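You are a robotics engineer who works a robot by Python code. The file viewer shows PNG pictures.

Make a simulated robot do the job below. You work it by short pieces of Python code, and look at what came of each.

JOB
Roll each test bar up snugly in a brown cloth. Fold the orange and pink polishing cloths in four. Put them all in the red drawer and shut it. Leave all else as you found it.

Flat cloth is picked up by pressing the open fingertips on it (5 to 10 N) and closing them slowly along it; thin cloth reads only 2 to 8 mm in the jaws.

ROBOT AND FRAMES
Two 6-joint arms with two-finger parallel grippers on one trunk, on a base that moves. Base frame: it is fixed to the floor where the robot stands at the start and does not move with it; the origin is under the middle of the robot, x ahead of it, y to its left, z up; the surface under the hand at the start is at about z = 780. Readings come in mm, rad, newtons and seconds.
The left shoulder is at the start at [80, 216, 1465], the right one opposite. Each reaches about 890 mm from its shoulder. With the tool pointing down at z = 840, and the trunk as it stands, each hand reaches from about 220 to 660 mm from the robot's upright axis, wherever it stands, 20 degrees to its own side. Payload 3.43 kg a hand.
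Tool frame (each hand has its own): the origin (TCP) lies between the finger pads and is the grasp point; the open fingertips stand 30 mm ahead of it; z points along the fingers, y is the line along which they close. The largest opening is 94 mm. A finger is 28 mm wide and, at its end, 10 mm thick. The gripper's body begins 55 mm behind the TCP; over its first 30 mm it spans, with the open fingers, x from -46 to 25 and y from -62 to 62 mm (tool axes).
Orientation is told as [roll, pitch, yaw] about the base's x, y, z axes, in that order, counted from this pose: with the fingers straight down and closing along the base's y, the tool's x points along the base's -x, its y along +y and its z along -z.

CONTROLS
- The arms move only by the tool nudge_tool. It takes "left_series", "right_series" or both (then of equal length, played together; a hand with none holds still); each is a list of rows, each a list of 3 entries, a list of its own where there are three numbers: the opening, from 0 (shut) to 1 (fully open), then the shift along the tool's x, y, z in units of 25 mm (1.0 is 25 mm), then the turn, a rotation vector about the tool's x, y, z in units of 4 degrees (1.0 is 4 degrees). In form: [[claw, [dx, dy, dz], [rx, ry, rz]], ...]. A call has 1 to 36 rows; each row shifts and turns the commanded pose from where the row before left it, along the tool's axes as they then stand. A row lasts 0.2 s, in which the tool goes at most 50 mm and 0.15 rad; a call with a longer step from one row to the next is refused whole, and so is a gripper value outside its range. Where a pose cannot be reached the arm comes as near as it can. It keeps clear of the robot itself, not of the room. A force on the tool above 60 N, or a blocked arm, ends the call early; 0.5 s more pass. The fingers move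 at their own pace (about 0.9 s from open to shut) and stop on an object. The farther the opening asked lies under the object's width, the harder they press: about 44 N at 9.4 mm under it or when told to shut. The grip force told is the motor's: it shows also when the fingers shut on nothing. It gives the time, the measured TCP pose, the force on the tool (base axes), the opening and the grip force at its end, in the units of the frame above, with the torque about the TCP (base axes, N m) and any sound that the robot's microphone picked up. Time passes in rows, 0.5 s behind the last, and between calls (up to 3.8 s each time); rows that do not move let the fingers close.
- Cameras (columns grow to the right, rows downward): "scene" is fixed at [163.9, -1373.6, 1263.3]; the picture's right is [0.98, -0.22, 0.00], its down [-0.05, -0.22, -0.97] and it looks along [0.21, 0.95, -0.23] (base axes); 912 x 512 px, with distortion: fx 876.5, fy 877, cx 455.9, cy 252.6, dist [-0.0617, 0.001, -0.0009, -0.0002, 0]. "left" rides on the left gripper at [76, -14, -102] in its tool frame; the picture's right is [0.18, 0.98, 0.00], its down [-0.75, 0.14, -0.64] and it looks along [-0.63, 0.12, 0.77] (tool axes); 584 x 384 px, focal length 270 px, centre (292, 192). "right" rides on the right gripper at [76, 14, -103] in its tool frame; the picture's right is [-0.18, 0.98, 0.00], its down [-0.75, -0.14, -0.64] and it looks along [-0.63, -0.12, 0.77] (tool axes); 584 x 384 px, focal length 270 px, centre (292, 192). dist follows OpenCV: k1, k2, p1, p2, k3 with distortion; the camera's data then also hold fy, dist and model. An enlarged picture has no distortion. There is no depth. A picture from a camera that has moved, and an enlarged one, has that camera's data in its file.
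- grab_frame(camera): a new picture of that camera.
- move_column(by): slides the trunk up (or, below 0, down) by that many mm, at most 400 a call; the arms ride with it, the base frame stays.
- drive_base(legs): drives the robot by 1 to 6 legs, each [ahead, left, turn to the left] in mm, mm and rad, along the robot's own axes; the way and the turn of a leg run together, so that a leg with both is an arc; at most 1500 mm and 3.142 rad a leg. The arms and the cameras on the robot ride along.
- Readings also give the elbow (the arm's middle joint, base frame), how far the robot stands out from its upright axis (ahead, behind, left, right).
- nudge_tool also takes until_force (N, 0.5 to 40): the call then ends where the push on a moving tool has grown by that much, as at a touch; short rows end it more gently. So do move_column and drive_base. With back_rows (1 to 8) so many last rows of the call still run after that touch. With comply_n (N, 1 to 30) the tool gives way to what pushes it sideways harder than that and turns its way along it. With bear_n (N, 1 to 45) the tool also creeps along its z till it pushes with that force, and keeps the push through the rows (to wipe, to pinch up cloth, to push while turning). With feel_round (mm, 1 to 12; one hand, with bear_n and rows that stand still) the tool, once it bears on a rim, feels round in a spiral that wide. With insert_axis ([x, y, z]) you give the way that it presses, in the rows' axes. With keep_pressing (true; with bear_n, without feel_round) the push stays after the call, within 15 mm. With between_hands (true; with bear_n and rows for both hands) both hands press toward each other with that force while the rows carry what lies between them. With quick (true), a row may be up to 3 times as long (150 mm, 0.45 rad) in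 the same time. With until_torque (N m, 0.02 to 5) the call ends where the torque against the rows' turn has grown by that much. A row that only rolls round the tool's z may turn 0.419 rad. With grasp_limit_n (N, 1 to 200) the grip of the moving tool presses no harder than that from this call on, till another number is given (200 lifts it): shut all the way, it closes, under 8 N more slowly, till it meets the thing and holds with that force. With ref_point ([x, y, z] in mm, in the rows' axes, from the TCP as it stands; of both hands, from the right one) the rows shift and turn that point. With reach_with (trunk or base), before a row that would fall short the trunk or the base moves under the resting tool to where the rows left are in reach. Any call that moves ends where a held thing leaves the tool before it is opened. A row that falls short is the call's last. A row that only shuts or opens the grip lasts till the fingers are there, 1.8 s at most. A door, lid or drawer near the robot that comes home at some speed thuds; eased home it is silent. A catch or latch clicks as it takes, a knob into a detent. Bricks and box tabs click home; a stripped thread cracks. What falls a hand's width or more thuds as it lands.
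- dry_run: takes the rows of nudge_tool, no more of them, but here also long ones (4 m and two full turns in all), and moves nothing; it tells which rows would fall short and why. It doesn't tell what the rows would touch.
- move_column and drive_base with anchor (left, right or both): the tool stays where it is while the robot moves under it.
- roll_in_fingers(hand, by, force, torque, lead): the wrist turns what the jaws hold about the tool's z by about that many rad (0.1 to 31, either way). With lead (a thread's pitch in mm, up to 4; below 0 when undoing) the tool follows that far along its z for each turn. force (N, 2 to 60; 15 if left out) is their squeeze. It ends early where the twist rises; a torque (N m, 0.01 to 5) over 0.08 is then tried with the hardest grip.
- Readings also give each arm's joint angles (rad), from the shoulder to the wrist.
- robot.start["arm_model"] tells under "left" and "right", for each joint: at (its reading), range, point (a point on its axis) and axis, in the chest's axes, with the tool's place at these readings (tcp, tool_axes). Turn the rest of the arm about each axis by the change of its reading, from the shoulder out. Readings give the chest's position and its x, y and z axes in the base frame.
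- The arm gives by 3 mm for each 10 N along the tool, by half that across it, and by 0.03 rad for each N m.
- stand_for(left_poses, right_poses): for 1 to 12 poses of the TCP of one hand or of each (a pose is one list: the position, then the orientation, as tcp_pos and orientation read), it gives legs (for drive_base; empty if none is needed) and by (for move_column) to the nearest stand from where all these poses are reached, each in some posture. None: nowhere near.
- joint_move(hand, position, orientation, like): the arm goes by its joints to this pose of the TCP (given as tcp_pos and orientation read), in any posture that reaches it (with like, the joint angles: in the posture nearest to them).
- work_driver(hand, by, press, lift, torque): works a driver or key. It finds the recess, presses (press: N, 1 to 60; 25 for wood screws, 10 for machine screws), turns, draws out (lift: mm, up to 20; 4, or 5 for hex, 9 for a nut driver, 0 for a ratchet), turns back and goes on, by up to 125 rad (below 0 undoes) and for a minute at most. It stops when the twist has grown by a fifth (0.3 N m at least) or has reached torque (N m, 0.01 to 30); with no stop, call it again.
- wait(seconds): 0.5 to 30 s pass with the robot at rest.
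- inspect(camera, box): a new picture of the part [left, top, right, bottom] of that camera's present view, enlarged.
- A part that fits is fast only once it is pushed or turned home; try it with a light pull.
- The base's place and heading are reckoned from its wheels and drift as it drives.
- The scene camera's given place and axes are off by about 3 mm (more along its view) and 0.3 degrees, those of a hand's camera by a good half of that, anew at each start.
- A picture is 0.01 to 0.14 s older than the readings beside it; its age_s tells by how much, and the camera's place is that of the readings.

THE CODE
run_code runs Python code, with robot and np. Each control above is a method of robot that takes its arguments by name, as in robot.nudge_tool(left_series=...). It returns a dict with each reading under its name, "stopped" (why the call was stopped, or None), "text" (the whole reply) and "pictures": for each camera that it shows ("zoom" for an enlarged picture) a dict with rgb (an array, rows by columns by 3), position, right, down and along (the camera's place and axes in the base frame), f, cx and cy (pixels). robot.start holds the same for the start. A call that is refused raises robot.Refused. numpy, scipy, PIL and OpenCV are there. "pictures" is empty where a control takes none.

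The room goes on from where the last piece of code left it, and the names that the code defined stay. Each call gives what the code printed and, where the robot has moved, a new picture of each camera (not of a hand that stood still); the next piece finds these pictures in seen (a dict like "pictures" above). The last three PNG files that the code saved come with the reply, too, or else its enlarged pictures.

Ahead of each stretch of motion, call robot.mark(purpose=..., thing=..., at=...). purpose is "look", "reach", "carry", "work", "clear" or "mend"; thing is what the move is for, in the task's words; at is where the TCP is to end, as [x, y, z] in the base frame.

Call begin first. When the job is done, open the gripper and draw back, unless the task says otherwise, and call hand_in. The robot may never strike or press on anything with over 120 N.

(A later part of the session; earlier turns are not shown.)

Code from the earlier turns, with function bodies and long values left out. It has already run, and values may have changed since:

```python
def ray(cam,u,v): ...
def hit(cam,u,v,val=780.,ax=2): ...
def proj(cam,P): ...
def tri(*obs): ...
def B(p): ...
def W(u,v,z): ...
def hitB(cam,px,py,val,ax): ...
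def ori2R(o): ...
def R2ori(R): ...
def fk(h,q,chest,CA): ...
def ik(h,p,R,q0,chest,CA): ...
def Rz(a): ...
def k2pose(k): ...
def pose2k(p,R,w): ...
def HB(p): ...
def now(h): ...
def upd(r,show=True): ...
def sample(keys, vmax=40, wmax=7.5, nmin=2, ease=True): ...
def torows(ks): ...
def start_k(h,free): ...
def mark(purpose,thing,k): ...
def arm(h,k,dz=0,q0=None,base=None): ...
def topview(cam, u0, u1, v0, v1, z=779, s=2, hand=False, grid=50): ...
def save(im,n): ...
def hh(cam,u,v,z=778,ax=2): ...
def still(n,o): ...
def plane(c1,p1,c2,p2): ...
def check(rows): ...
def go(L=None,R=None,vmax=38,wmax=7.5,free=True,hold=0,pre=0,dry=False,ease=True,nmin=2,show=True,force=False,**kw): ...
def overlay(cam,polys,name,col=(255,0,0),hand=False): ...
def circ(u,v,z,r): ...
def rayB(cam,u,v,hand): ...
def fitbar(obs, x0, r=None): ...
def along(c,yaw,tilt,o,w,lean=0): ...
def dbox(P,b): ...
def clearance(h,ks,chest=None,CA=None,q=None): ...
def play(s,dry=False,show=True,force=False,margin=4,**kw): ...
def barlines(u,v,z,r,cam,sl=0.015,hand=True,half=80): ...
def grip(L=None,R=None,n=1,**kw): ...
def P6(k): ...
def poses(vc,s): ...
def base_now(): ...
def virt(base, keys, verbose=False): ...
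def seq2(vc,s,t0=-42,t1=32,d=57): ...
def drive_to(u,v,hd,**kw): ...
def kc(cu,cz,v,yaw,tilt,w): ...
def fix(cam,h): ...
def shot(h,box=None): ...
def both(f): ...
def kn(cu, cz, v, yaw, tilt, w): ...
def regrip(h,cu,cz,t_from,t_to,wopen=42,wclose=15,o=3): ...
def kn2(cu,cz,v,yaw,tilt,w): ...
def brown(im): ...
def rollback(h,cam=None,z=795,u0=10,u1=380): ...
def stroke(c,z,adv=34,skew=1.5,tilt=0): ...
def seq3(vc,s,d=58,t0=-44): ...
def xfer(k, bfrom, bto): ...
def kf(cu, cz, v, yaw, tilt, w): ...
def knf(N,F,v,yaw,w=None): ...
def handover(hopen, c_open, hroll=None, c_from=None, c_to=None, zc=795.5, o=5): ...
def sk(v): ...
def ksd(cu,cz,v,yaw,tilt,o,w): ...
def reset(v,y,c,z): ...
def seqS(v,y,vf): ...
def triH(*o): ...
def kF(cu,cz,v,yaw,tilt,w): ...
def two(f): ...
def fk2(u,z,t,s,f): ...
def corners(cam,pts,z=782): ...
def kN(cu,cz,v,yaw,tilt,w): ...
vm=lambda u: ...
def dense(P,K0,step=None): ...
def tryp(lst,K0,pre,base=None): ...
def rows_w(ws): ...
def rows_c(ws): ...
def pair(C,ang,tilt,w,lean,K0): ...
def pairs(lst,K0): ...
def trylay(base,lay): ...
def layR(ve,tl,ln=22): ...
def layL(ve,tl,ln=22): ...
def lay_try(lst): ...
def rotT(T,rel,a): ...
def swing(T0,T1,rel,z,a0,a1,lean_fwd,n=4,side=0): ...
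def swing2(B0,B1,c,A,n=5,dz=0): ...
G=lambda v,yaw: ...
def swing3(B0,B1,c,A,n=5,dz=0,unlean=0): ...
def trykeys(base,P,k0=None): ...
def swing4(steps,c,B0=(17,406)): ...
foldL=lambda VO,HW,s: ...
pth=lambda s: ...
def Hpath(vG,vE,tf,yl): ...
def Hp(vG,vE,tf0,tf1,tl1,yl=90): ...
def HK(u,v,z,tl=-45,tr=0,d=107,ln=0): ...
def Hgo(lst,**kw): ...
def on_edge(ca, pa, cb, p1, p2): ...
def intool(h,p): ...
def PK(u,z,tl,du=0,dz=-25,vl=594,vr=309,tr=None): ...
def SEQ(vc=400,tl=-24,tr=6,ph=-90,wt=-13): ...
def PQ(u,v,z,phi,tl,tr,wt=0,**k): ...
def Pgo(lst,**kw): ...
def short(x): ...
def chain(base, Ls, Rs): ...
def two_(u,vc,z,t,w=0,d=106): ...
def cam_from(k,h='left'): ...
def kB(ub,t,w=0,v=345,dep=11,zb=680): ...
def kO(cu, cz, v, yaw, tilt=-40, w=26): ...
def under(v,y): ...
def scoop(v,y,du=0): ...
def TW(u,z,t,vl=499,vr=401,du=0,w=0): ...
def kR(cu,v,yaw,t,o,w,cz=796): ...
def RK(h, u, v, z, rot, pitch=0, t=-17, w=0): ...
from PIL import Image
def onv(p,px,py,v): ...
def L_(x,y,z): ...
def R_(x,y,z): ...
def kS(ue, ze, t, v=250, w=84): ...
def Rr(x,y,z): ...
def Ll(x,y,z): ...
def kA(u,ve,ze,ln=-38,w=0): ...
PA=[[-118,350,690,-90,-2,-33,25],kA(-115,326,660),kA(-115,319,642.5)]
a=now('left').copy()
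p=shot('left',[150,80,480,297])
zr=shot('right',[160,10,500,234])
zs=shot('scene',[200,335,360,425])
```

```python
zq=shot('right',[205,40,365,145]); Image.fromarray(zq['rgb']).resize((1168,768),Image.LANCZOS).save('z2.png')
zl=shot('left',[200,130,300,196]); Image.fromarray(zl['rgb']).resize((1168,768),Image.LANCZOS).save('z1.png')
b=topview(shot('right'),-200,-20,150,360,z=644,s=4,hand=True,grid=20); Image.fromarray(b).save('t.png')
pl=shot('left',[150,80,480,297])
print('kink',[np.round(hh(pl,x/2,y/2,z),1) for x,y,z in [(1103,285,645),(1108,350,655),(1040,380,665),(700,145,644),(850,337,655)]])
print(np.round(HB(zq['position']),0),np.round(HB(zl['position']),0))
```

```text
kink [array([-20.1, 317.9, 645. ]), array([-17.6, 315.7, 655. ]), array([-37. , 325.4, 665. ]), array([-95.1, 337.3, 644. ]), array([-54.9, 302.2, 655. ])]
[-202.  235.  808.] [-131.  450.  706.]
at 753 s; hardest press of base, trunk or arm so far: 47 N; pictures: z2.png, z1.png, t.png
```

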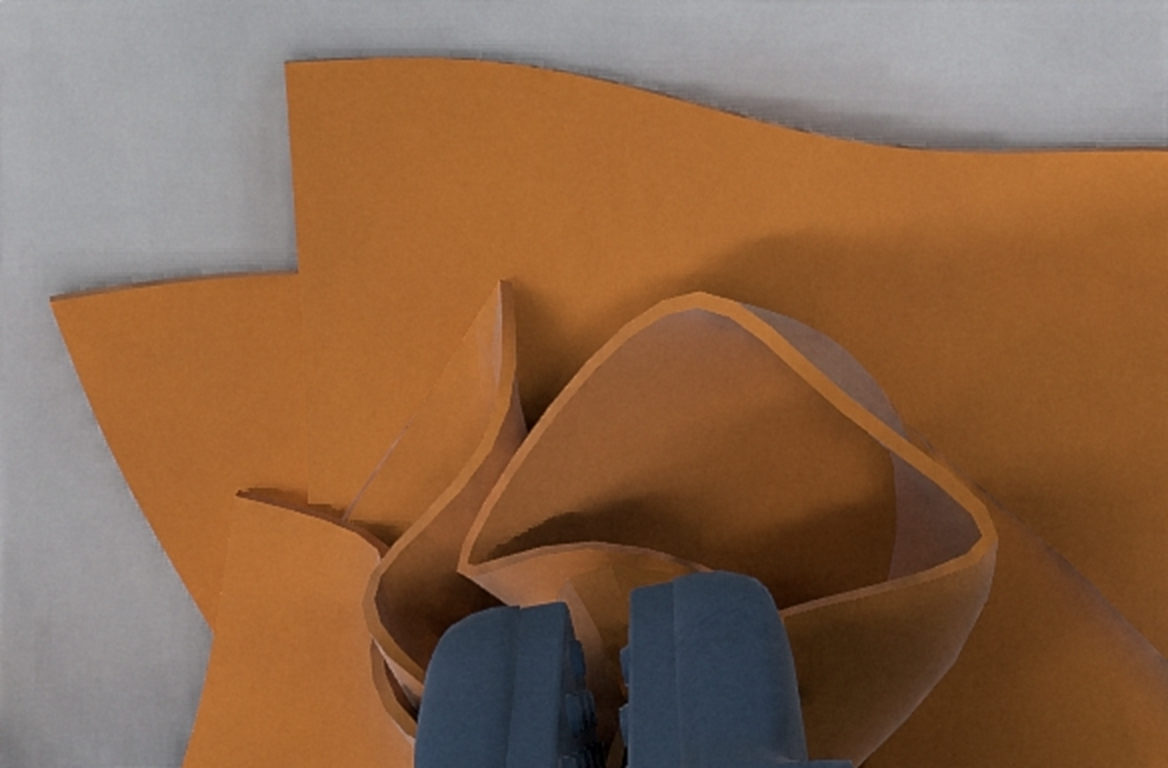

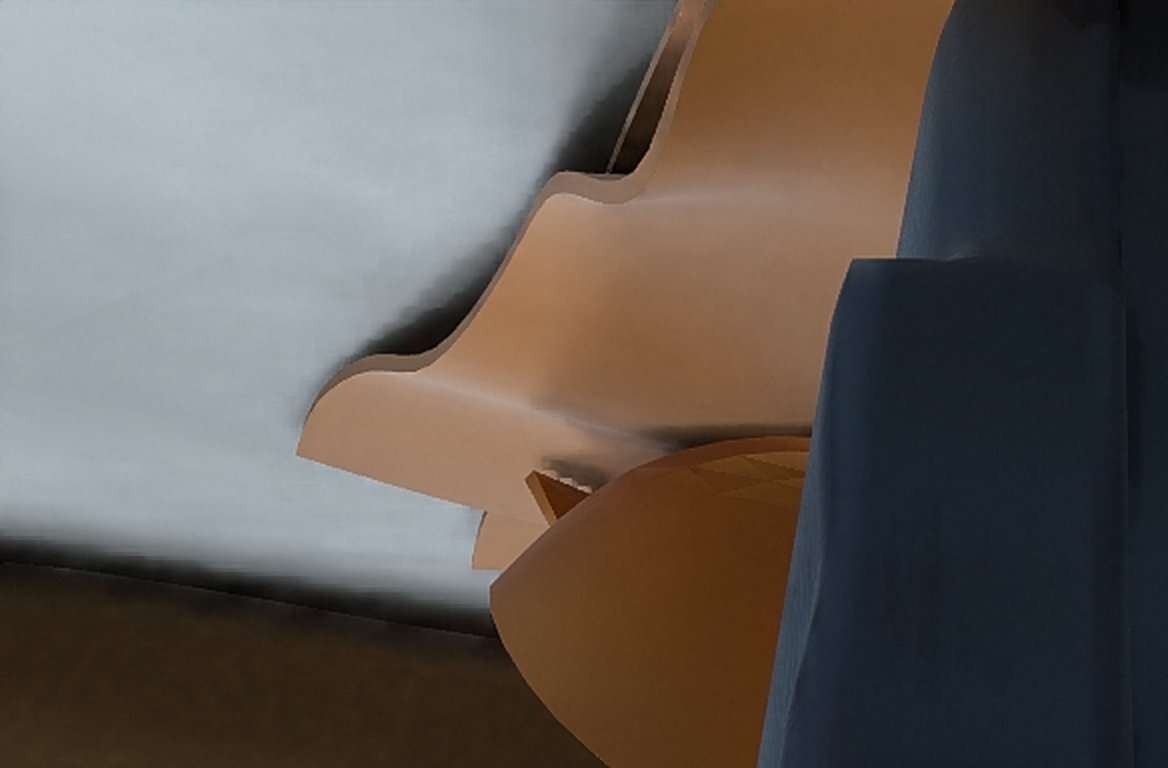

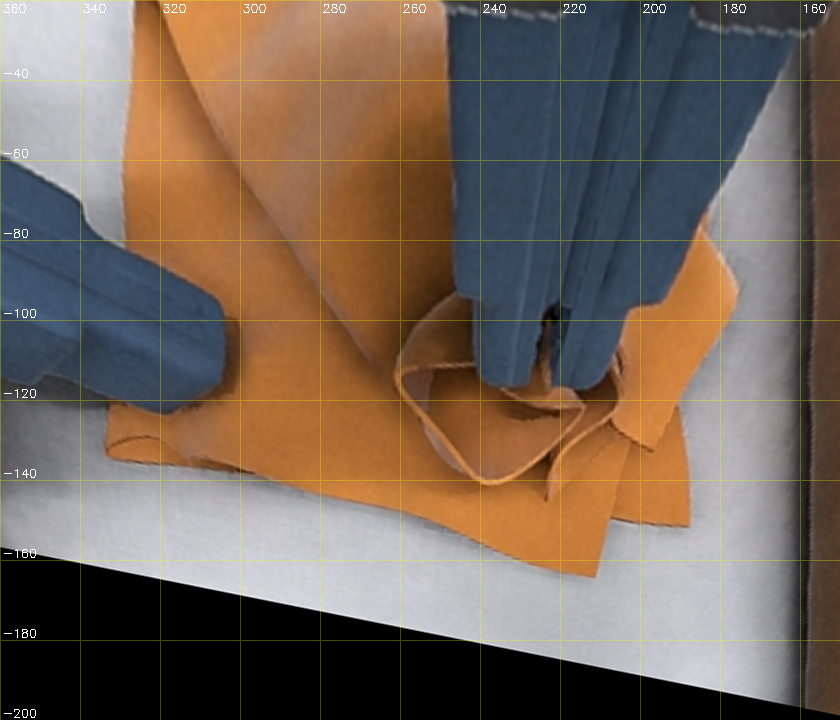

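```python
r=go(R=[[-128,238,706,0,-4,2,0],[-160,252,714,0,-2,0,0],[-187,257,702,0,2,0,0]],vmax=16)
zr=shot('right',[170,20,470,217]); Image.fromarray(zr['rgb']).resize((1168,768),Image.LANCZOS).save('z2.png')
pl=shot('left',[90,80,480,336]); Image.fromarray(pl['rgb']).resize((1168,768),Image.LANCZOS).save('z1.png')
b=topview(shot('right'),-240,-60,150,360,z=644,s=4,hand=True,grid=20); Image.fromarray(b).save('t.png')
```

```text
t 755.4 stopped: None chest z 1328.5
  left [-114.8  307.9  650.   -89.9   -0.1  -38.1    0. ] F [0.3 1.5 5.5] grip 31.7
  right [-188.5  257.4  702.4    0.     2.2   -0.     3.2] F [0.3 0.3 1. ] grip 43.9
at 756 s; hardest press of base, trunk or arm so far: 47 N; pictures: scene, right, z2.png, z1.png, t.png
```

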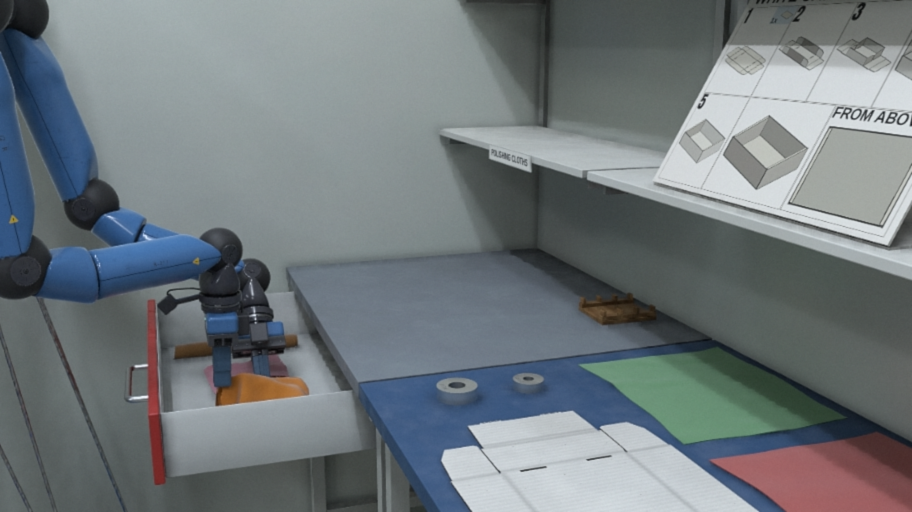

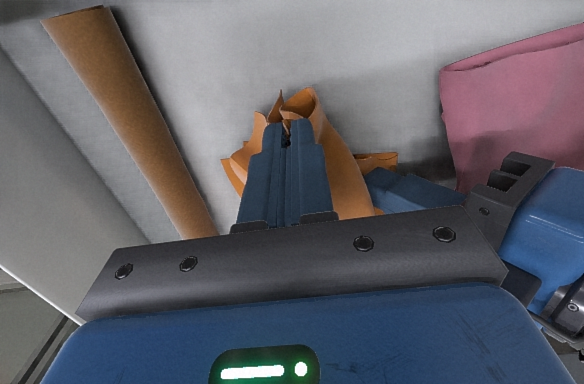

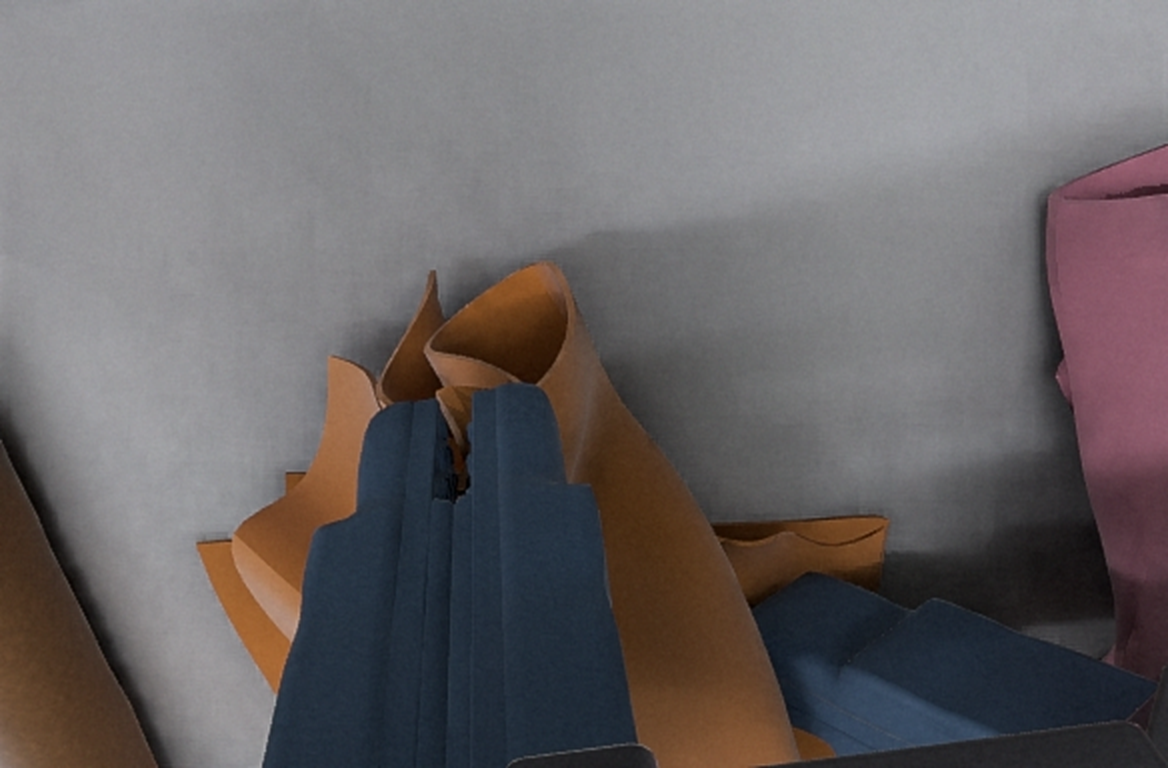

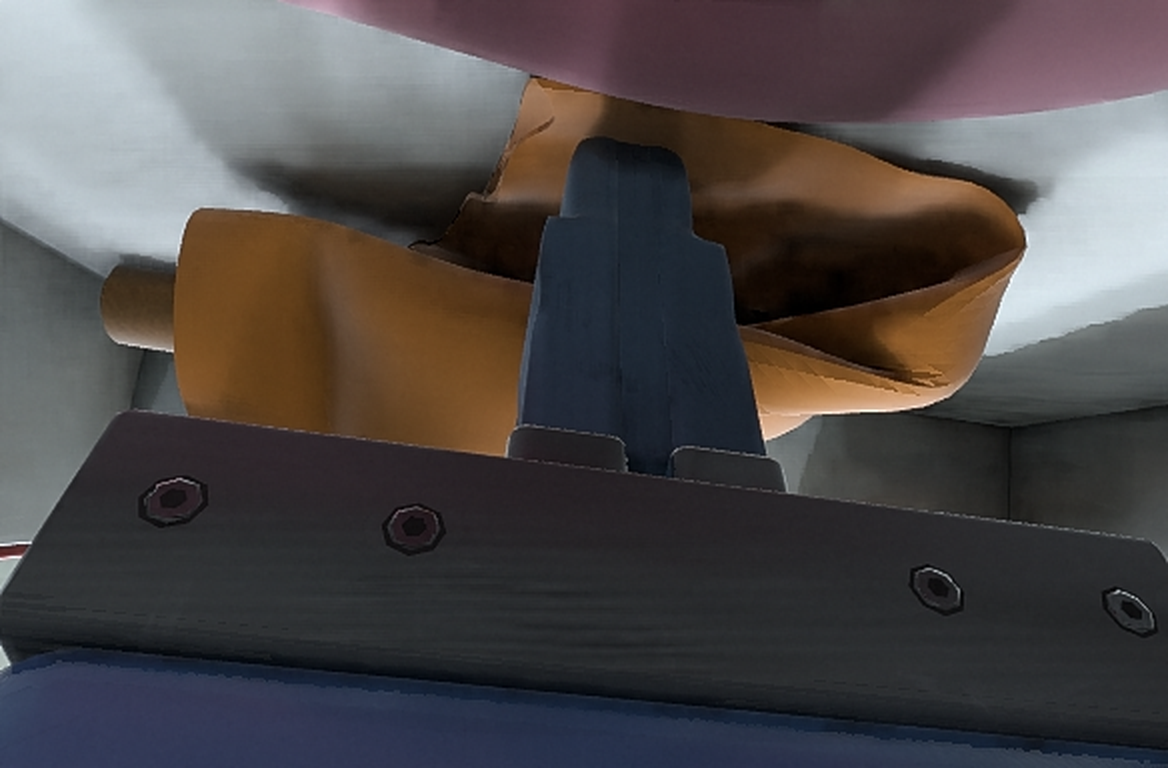

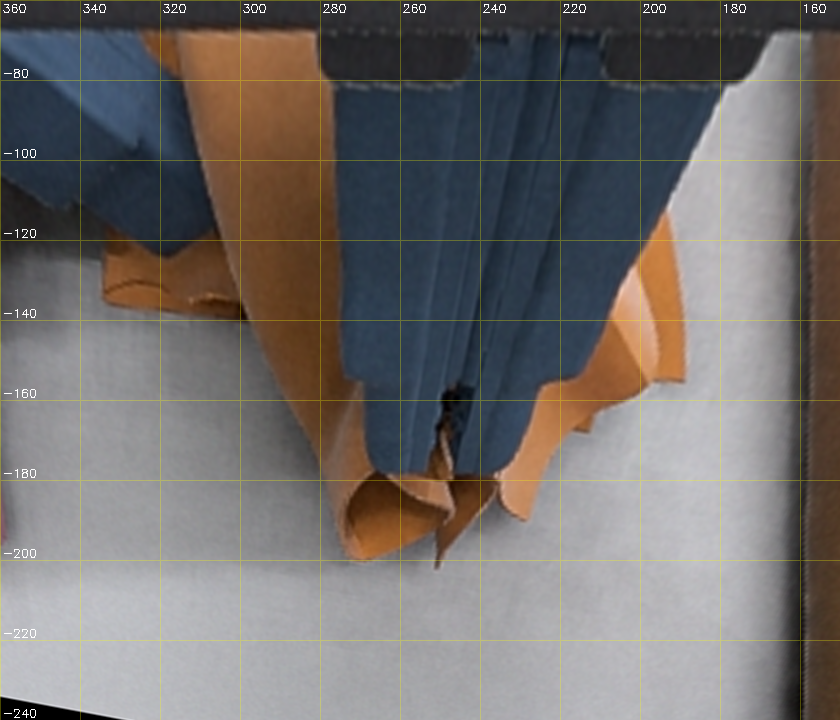

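```python
zq=shot('right',[225,75,345,154]); Image.fromarray(zq['rgb']).resize((1168,768),Image.LANCZOS).save('z2.png')
zl=shot('left',[130,120,290,225]); Image.fromarray(zl['rgb']).resize((1168,768),Image.LANCZOS).save('z1.png')
zs=shot('scene',[200,355,320,422]); Image.fromarray(zs['rgb']).save('z3.png')
print(triH((zr,548/2,262/2),(pl,197/2,209/2)))
```

```text
(array([-201.6,  271.9,  652.1]), [0.4, 0.4])
at 756 s; hardest press of base, trunk or arm so far: 47 N; pictures: z2.png, z1.png, z3.png
```

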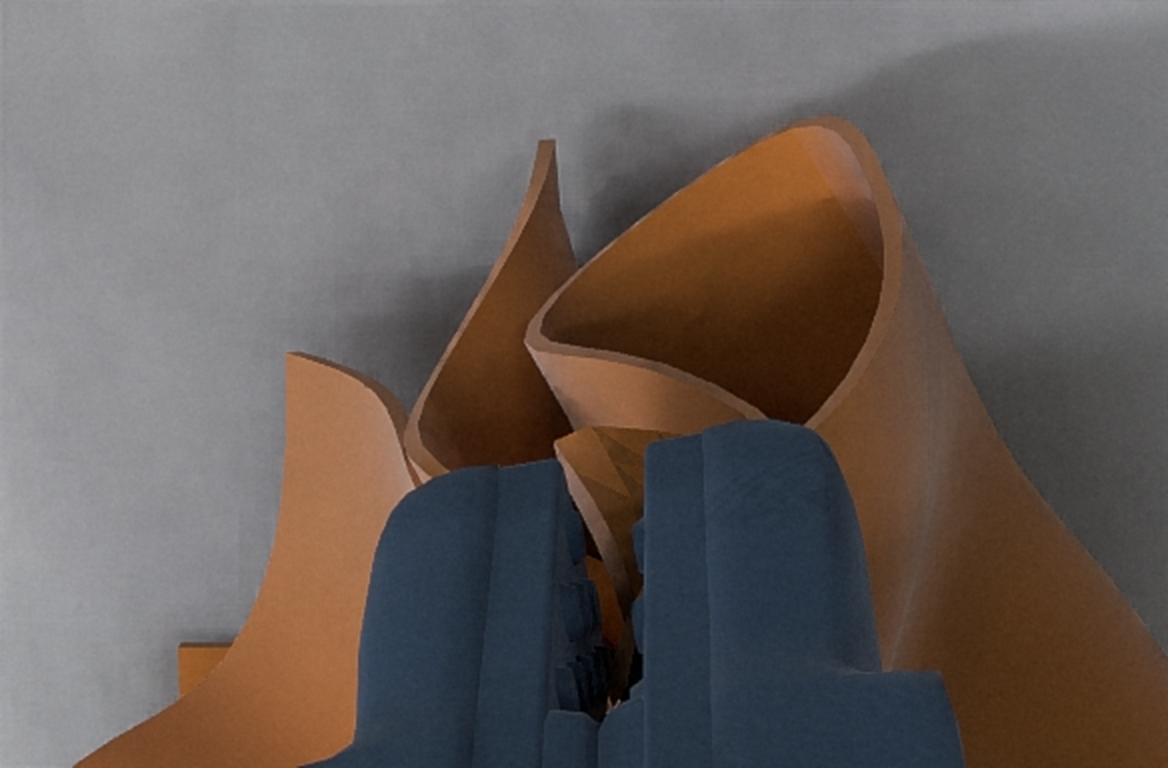

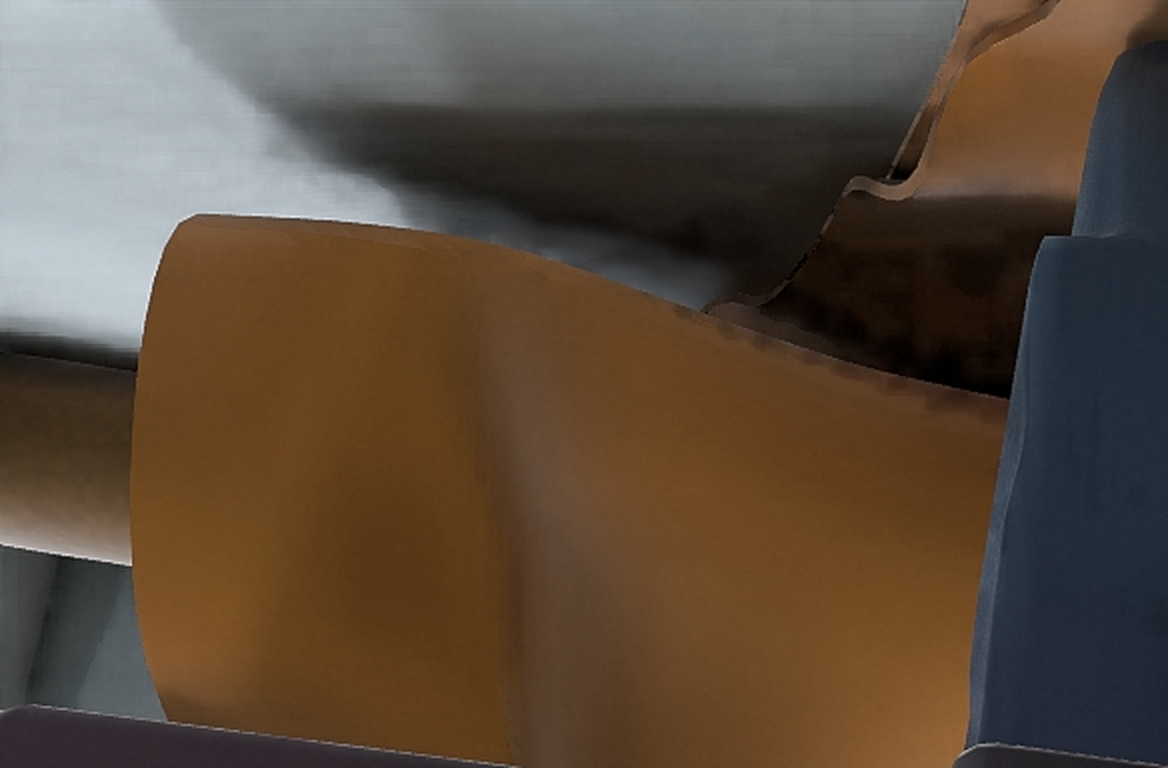

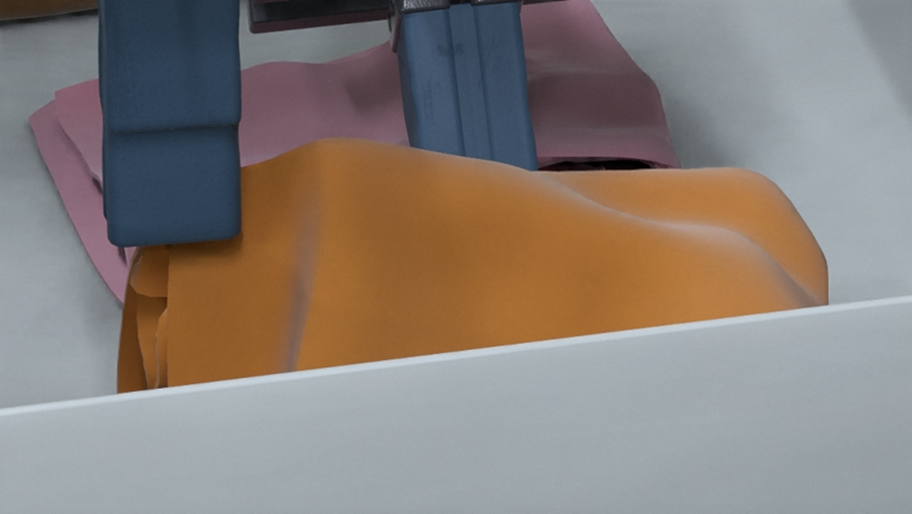

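```python
r=go(R=[[-160,243,708,0,0,0,0],[-130,232,703,0,-2,0,0],[-126,250,690,0,-2,0,0],[-122,276,680,0,-2,0,0]],vmax=[18,16,9,9])
zr=shot('right',[170,20,470,217]); Image.fromarray(zr['rgb']).resize((1168,768),Image.LANCZOS).save('z2.png')
pl=shot('left',[150,80,480,297]); Image.fromarray(pl['rgb']).resize((1168,768),Image.LANCZOS).save('z1.png')
b=topview(shot('right'),-200,-20,150,360,z=644,s=4,hand=True,grid=20); Image.fromarray(b).save('t.png')
```

```text
t 758.1 stopped: None chest z 1328.5
  left [-114.7  307.9  650.   -89.9   -0.1  -38.1    0. ] F [0.2 1.5 5.5] grip 31.6
  right [-121.2  275.7  679.6   -0.1   -2.1   -0.2    3.2] F [-1.2 -0.1  1.1] grip 43.8
at 758 s; hardest press of base, trunk or arm so far: 47 N; pictures: scene, right, z2.png, z1.png, t.png
```

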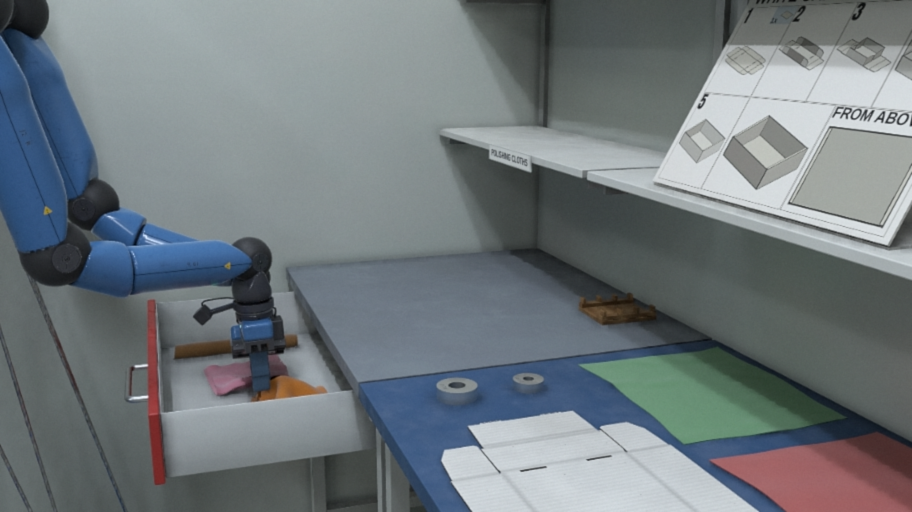

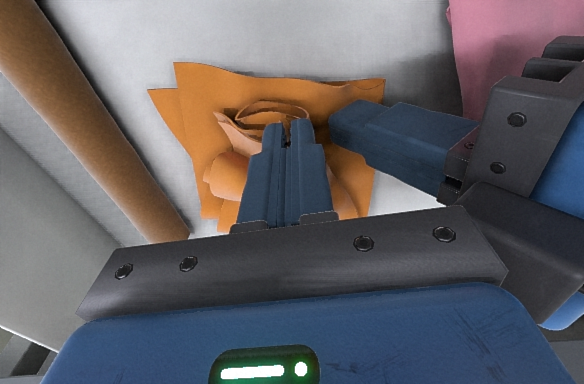

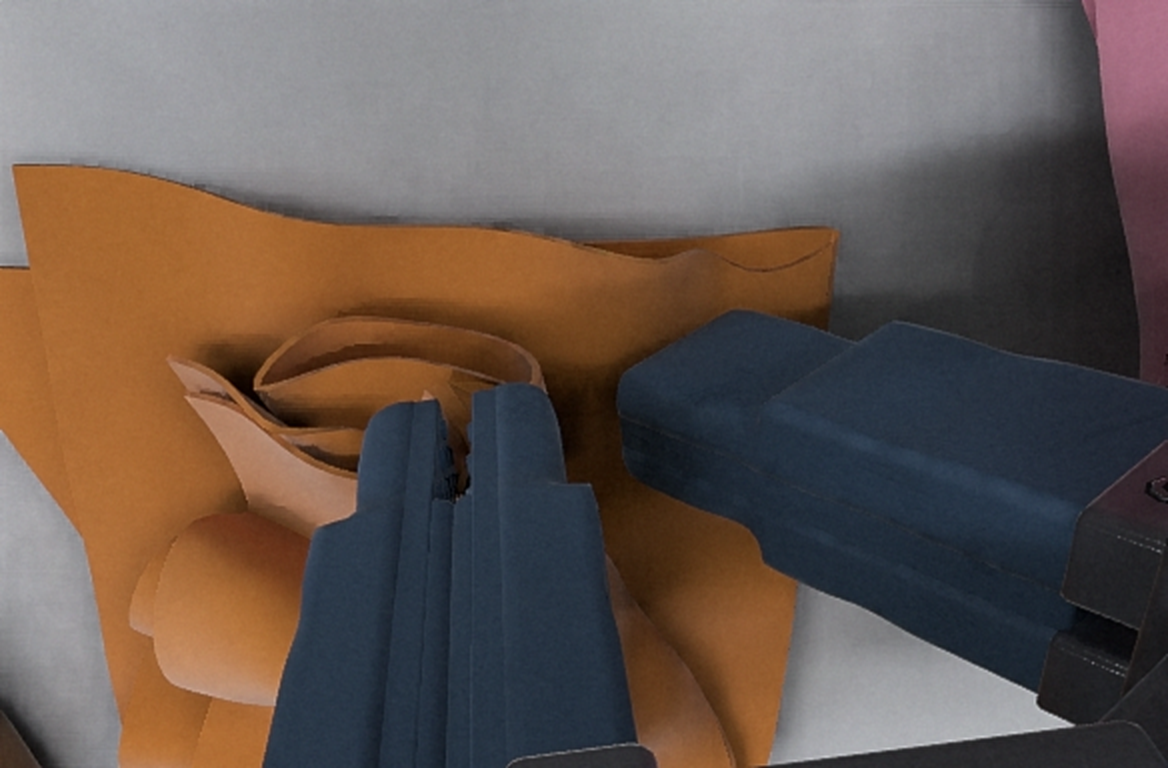

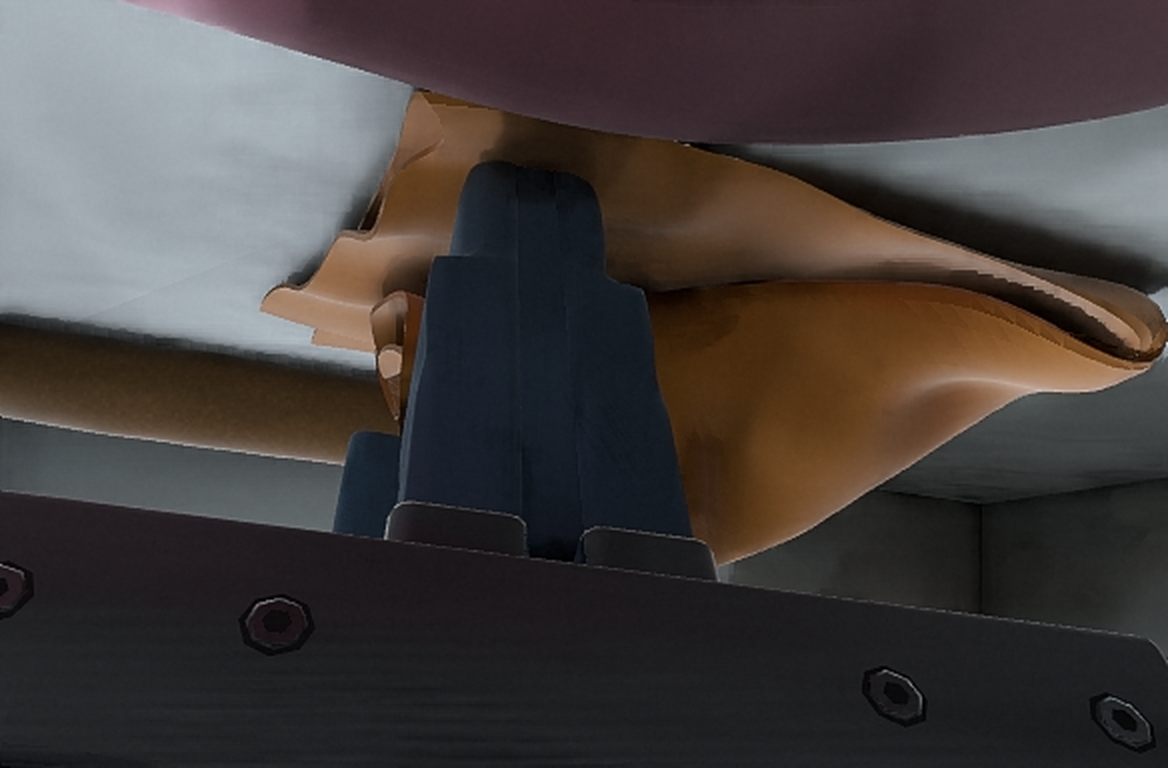

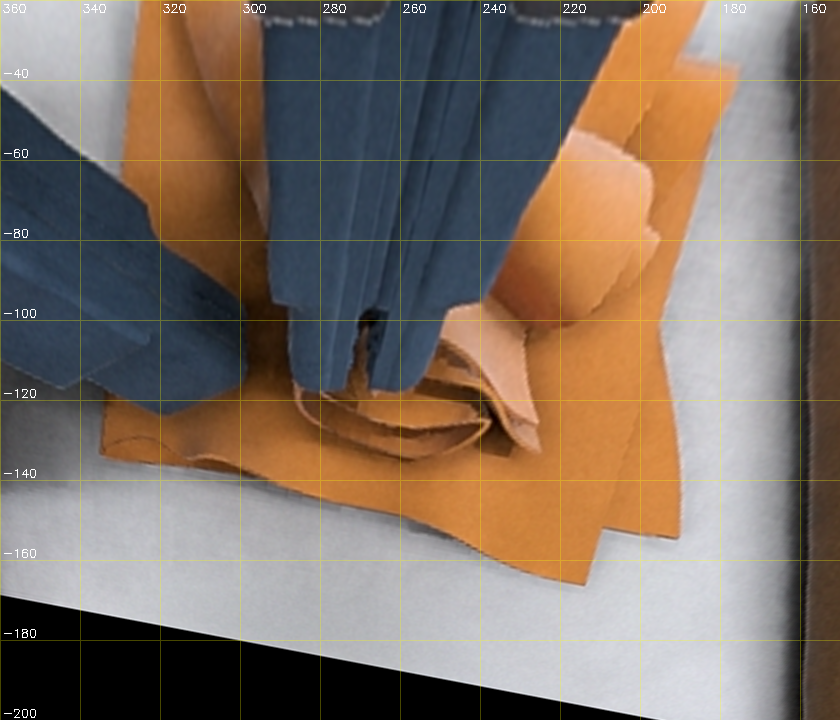

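```python
r=go(R=[[-126,268,700,0,-2,0,0],[-150,259,714,0,0,0,0],[-187,257,705,0,2,0,0]],vmax=14)
zr=shot('right',[170,20,470,217]); Image.fromarray(zr['rgb']).resize((1168,768),Image.LANCZOS).save('z2.png')
pl=shot('left',[90,80,480,336]); Image.fromarray(pl['rgb']).resize((1168,768),Image.LANCZOS).save('z1.png')
b=topview(shot('right'),-240,-60,150,360,z=650,s=4,hand=True,grid=20); Image.fromarray(b).save('t.png')
```

```text
t 760.2 stopped: None chest z 1328.5
  left [-114.7  307.9  650.   -89.9   -0.1  -38.1    0. ] F [0.2 1.5 5.5] grip 31.9
  right [-187.2  256.9  705.2    0.2    1.9   -0.     3.2] F [ 1.2 -1.7  1.3] grip 43.4
at 760 s; hardest press of base, trunk or arm so far: 47 N; pictures: scene, right, z2.png, z1.png, t.png
```

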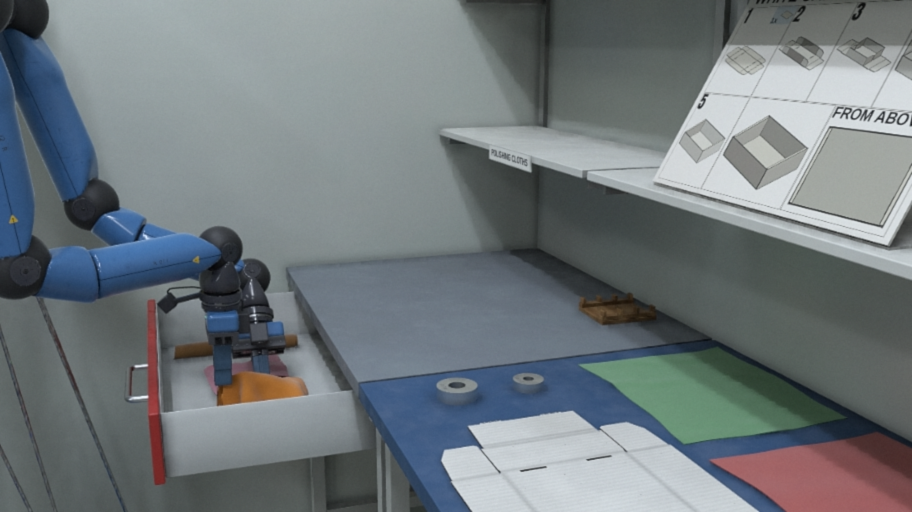

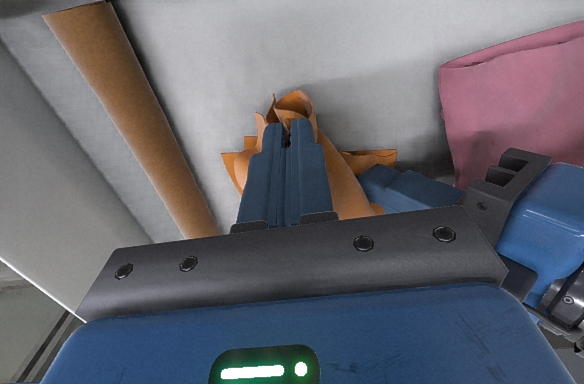

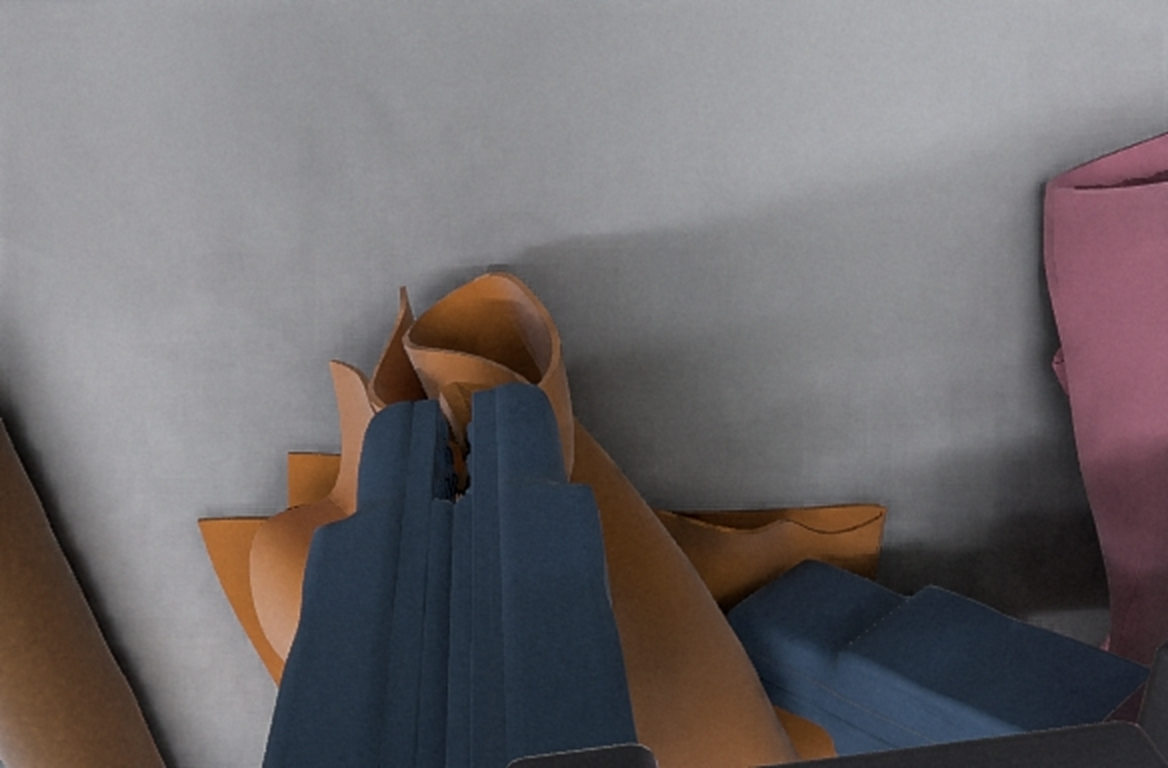

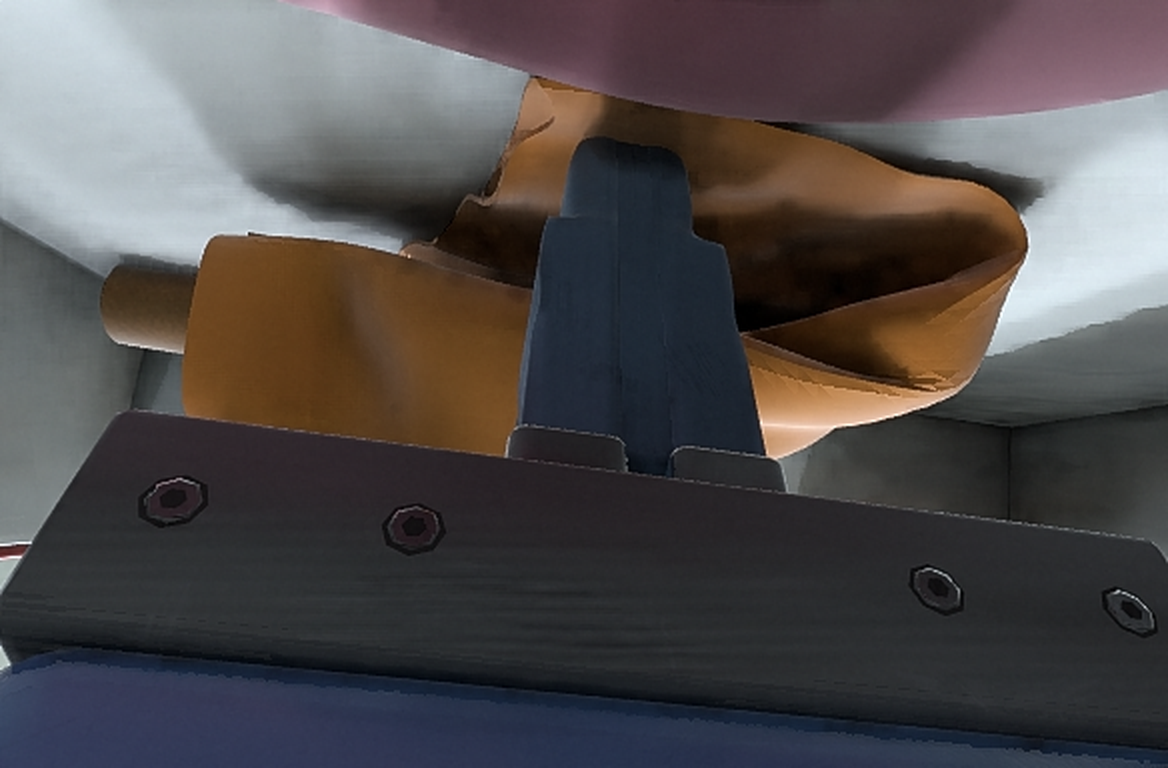

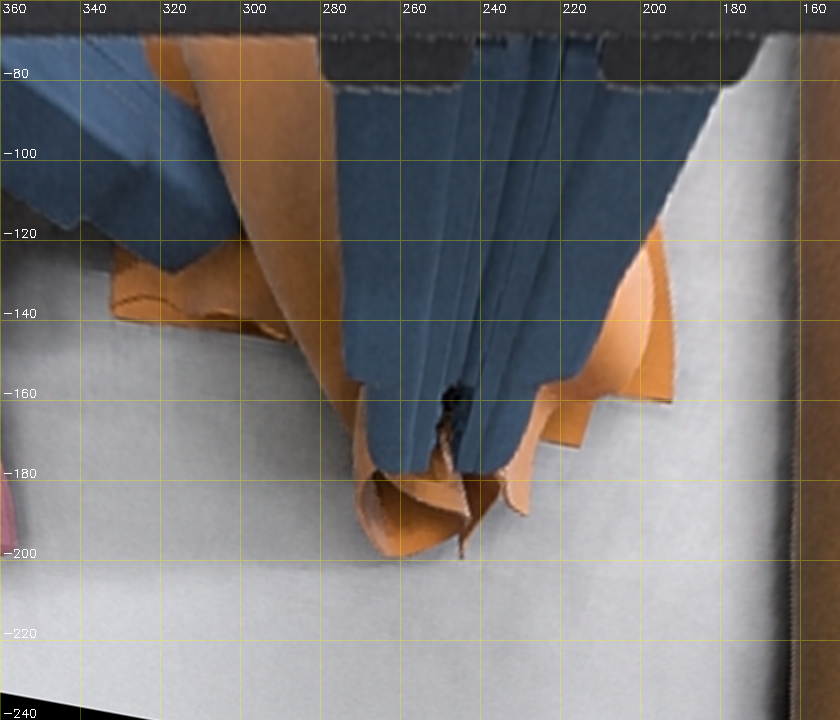

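```python
a=now('left').copy(); a[6]=0
a1=a.copy(); a1[0]-=101
a0=a.copy(); a0[0]-=2
PL=[a0,a1]; PR=[[-152,256,714,0,0,0,0],[-251,256,712,0,2,0,0]]
s=go(L=PL,R=PR,vmax=[14,18],dry=True)
PR2=[[-200,256,745,0,-4,0,0],[-120,257,757,0,-16,0,0],[-50,257,726,0,-32,0,0],[-2,257,668,0,-44,0,0]]
print(virt(list(base_now()),{'left':PL+[a1]*4,'right':PR+PR2}))
print(clearance('right',sample({'right':[np.array(PR[-1],float)]+[np.array(k,float) for k in PR2]},25,7)['right'])[0])
```

```text
left clearance [(13.1, ('body', 'panel'), 9), (34.1, ('wrist', 'panel'), 9), (39.0, ('cam', 'panel'), 9)] ikerr 0.0 q_end [-0.33, -0.1, 0.0, 1.37, 0.7, -1.13, -1.5]
right clearance [(53.0, ('body', 'panel'), 9), (71.2, ('wrist', 'panel'), 9), (82.2, ('cam', 'panel'), 0)] ikerr 0.0 q_end [-0.51, -0.19, 0.0, 1.82, 0.02, -1.66, 0.51]
rows 10 reach ok
['every row is in reach']
[(21.0, ('body', 'bench'), 13), (45.9, ('cam', 'floor'), 13), (50.3, ('wrist', 'bench'), 13)]
at 760 s; hardest press of base, trunk or arm so far: 47 N; pictures: scene
```

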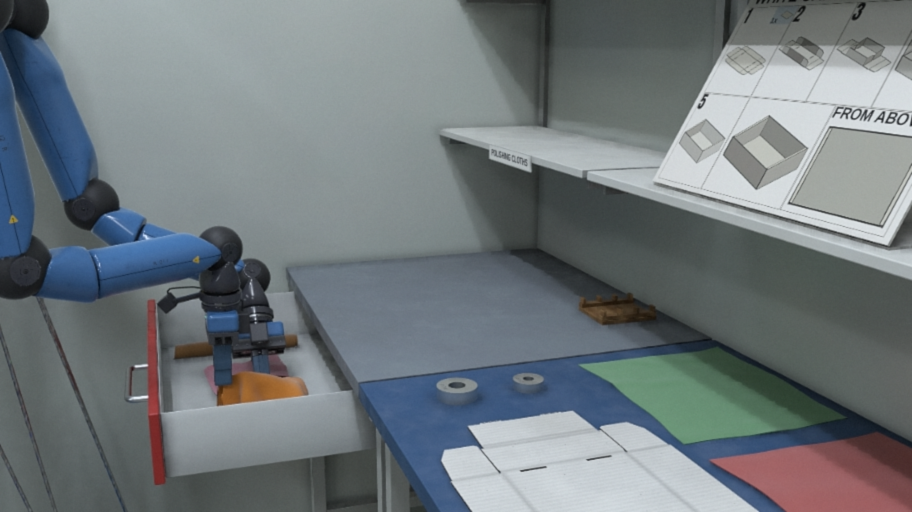

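```python
r=go(L=PL,R=PR,vmax=[14,18])
p=shot('right'); Image.fromarray(p['rgb']).resize((1168,768),Image.LANCZOS).save('z2.png')
pl=shot('left',[90,80,480,336]); Image.fromarray(pl['rgb']).resize((1168,768),Image.LANCZOS).save('z1.png')
b=topview(p,-300,-120,150,360,z=643,s=4,hand=True,grid=20); Image.fromarray(b).save('t.png')
```

```text
t 762.6 stopped: None chest z 1328.6
  left [-215.3  308.2  650.   -89.9   -0.2  -38.1    0. ] F [ 1.9 -0.9  7.3] grip 31.9
  right [-250.8  255.6  711.6    0.1    1.9   -0.     3.2] F [1.8 0.5 0.3] grip 44.0
at 763 s; hardest press of base, trunk or arm so far: 47 N; pictures: scene, right, left, z2.png, z1.png, t.png
```

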